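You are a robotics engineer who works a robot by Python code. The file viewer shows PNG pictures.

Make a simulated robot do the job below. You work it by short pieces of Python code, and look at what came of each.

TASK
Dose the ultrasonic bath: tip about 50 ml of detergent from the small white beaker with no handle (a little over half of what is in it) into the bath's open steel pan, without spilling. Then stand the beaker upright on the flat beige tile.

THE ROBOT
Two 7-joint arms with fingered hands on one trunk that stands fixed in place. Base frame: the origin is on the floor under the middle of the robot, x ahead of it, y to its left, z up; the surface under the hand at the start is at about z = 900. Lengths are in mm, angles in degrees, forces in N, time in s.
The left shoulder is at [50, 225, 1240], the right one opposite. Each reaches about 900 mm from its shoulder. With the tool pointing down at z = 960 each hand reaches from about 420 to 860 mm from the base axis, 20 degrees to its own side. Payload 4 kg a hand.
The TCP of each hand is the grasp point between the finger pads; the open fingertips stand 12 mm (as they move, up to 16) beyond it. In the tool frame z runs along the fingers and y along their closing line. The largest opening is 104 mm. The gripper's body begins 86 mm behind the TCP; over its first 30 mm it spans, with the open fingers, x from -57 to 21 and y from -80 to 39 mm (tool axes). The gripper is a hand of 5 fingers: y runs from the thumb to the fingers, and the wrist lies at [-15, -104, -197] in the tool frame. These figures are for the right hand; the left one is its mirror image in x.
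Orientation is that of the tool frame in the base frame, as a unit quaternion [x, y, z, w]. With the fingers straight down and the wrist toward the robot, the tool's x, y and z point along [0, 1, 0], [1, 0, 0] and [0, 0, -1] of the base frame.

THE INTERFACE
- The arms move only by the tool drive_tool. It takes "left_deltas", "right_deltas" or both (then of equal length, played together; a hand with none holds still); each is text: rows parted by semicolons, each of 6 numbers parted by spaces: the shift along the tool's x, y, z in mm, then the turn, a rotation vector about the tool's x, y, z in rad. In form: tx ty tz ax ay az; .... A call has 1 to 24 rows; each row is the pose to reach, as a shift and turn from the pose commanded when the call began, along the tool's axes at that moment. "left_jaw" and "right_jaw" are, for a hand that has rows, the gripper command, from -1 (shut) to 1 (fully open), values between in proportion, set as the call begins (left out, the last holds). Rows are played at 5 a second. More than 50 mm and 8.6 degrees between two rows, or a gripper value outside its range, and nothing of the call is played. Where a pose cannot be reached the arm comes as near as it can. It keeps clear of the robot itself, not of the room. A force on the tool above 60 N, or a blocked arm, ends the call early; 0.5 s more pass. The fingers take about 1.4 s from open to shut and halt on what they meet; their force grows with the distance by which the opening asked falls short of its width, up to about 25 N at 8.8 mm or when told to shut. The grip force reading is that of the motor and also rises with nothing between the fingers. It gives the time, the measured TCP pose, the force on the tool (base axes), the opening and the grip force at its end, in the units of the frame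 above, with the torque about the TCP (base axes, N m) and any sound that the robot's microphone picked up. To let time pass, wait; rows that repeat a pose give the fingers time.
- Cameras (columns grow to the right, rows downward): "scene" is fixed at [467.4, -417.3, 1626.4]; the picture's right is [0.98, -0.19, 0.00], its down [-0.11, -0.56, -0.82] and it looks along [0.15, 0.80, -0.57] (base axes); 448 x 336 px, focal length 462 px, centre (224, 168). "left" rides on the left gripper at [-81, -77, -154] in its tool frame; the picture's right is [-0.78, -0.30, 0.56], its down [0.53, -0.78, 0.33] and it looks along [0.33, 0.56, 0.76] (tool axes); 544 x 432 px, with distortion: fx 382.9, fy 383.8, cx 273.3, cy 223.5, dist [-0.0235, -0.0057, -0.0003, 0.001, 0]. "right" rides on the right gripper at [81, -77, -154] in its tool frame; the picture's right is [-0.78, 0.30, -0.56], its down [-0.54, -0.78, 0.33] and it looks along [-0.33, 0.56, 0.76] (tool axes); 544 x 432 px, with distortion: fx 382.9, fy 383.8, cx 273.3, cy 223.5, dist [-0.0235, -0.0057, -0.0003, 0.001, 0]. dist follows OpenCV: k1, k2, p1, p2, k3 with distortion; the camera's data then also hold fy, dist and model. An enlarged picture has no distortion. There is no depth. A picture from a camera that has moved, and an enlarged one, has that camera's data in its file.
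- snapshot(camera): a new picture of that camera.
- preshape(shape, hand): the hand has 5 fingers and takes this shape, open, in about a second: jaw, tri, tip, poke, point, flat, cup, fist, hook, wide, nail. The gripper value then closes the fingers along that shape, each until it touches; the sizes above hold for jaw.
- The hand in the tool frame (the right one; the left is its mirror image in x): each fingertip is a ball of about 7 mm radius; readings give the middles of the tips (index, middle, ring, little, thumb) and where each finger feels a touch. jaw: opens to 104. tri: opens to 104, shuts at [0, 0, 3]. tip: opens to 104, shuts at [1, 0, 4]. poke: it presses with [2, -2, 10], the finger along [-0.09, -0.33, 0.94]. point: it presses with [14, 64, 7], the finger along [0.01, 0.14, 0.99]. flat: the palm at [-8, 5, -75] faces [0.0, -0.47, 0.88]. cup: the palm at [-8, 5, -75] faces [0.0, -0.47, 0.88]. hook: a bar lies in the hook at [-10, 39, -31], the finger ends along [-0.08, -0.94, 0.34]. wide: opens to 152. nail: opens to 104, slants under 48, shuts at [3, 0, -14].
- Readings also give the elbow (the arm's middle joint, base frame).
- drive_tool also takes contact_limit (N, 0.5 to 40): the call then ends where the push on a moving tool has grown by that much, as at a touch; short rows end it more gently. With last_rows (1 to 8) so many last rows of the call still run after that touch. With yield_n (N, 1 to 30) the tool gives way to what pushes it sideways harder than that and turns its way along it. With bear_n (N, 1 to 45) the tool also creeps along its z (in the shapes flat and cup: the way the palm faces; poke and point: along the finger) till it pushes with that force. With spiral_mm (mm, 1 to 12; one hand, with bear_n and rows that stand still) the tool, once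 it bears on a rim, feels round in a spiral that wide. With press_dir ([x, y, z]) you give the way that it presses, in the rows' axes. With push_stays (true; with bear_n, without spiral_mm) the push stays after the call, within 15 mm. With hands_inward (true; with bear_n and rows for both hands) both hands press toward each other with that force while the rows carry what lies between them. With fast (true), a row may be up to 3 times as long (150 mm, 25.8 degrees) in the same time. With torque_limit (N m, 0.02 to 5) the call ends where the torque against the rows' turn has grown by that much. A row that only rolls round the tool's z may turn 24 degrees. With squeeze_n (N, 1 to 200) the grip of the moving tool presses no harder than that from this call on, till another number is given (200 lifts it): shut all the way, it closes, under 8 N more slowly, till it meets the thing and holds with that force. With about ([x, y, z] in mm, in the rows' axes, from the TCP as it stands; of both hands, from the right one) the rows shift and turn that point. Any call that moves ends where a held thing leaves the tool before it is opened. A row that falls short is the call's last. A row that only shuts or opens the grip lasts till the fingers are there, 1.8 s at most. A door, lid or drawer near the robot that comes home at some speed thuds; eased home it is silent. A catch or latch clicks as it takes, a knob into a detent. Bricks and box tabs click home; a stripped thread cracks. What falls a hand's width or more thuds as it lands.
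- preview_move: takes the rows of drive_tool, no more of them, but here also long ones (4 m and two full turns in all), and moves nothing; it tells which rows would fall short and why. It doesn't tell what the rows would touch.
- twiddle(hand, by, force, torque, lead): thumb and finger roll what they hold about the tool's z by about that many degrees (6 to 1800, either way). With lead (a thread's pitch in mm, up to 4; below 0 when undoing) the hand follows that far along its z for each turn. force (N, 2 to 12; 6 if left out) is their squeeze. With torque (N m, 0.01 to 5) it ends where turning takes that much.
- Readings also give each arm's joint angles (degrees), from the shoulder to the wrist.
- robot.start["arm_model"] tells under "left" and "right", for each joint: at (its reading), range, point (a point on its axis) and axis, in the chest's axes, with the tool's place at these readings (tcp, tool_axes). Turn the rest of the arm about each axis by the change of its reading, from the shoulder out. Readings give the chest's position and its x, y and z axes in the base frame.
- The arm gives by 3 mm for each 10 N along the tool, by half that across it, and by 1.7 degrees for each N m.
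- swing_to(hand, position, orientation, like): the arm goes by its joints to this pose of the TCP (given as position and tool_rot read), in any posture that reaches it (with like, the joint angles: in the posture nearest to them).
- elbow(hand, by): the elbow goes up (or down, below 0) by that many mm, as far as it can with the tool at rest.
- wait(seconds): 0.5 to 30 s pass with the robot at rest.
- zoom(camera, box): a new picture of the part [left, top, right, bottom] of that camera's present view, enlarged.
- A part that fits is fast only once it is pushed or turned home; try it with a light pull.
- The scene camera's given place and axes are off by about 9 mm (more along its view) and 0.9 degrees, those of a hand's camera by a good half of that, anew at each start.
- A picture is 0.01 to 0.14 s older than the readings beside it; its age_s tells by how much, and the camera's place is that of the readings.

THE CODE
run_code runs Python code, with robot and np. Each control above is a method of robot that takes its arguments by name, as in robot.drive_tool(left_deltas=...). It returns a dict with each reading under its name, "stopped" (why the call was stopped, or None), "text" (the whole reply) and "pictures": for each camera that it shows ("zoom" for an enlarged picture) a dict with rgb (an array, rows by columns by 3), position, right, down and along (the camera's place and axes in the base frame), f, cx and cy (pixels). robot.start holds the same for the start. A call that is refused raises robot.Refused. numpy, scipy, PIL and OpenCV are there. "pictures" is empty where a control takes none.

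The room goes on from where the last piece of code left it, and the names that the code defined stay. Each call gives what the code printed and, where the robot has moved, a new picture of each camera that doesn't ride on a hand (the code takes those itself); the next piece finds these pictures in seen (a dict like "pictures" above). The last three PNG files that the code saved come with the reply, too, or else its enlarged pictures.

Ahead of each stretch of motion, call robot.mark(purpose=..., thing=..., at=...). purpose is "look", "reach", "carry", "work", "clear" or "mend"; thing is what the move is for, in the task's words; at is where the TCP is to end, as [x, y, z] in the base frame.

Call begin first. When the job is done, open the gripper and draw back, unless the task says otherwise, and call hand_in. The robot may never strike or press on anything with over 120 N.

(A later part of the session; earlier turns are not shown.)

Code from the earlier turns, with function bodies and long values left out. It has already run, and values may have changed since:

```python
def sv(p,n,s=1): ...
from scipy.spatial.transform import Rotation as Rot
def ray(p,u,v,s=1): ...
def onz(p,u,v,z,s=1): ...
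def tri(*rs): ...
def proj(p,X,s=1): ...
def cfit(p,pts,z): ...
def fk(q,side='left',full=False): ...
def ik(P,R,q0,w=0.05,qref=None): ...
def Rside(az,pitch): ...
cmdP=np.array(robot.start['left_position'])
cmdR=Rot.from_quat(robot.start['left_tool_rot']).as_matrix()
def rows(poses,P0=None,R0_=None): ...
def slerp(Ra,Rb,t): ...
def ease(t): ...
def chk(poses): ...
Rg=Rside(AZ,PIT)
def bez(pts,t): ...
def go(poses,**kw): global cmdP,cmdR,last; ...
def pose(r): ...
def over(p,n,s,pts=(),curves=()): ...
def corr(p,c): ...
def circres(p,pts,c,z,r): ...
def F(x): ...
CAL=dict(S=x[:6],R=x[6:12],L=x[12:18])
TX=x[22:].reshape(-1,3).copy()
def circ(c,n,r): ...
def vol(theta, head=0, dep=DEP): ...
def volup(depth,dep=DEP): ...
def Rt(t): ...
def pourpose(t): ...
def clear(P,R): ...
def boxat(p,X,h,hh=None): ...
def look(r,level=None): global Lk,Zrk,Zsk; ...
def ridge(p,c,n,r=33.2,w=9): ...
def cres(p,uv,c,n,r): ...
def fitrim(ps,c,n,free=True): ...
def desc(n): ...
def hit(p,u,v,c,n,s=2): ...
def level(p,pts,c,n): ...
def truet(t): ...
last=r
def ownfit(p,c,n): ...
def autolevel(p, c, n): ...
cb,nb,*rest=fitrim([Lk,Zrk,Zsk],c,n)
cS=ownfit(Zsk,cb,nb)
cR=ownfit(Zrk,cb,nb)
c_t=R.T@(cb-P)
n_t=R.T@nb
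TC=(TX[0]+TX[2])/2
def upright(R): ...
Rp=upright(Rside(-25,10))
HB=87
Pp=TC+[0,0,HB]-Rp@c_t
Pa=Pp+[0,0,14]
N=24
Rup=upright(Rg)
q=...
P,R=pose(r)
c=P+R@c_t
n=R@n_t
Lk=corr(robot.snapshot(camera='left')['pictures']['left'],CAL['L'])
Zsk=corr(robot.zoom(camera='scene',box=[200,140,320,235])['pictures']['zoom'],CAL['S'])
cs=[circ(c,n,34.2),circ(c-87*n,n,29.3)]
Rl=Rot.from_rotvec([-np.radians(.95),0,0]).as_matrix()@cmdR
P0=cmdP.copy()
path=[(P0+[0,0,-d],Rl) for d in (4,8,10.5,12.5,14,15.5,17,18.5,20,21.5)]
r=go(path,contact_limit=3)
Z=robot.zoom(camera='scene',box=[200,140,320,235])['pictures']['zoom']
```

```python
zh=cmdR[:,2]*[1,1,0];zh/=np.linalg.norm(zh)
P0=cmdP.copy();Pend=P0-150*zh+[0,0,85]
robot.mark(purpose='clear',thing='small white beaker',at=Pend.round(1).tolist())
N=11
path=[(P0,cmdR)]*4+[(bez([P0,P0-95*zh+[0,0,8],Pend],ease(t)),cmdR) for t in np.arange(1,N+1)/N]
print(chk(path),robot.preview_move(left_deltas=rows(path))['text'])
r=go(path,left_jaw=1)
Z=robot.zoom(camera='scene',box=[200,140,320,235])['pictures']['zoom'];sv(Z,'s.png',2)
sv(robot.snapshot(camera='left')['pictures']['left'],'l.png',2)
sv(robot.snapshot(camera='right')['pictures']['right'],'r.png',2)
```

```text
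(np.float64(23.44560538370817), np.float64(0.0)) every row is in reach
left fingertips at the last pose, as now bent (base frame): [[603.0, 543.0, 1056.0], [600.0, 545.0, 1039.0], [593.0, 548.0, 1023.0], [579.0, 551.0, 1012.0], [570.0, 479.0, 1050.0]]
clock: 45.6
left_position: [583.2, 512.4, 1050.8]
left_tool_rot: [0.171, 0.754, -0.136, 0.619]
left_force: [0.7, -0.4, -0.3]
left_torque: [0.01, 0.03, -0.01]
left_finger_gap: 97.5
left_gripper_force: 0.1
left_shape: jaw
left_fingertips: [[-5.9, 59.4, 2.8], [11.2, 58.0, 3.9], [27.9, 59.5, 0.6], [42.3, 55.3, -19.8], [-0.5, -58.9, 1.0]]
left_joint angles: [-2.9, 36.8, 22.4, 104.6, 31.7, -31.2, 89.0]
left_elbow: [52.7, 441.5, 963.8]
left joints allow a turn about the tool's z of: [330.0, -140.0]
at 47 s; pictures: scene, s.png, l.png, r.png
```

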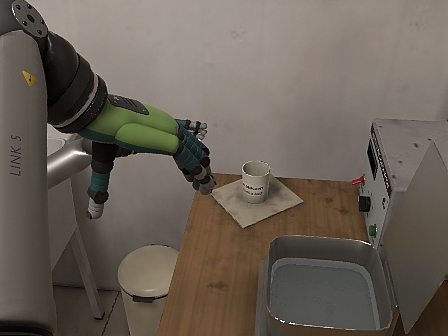

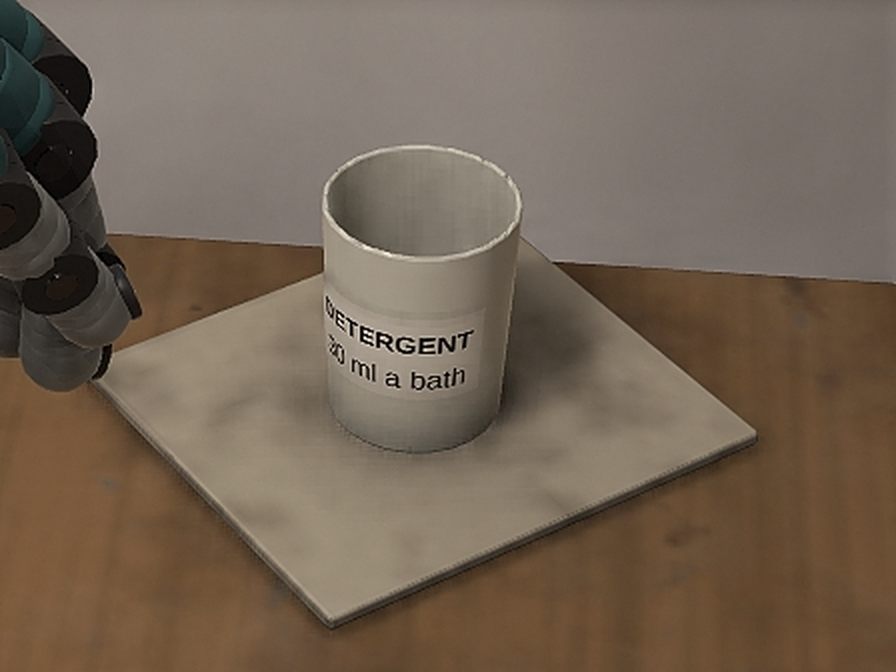

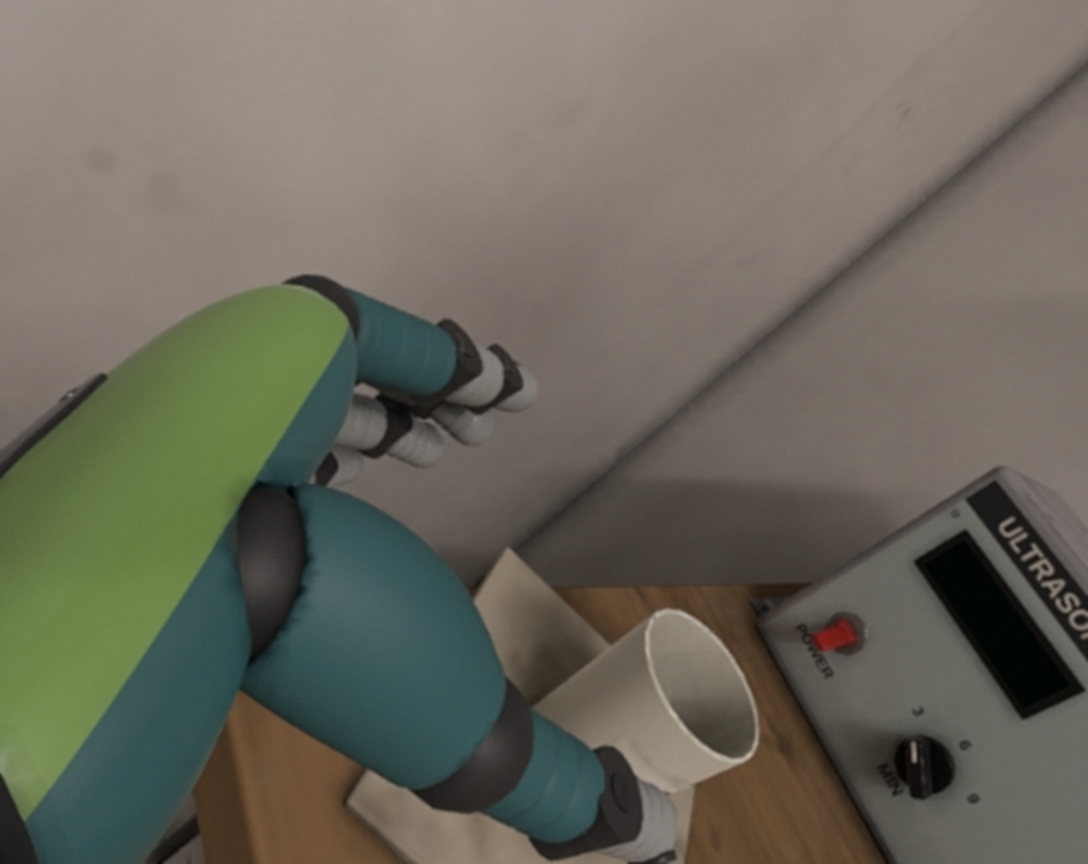

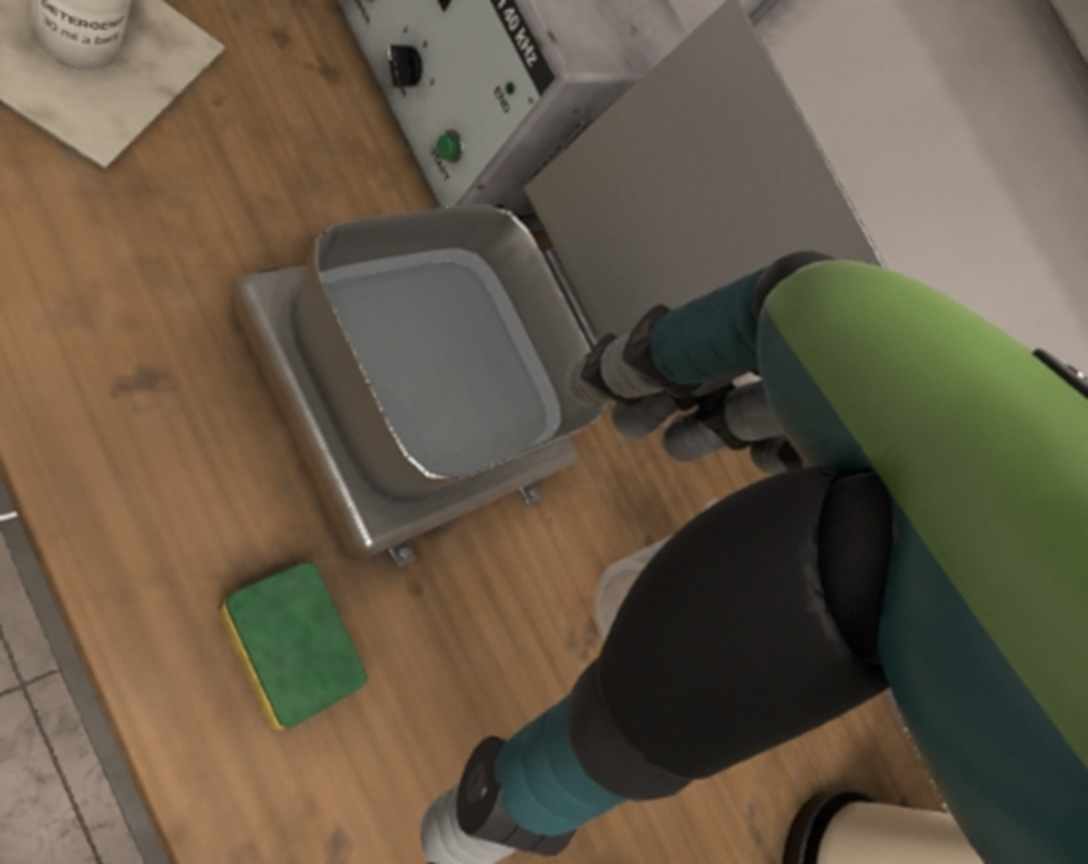

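Request:
hand_in()

```text
Handed in.
```

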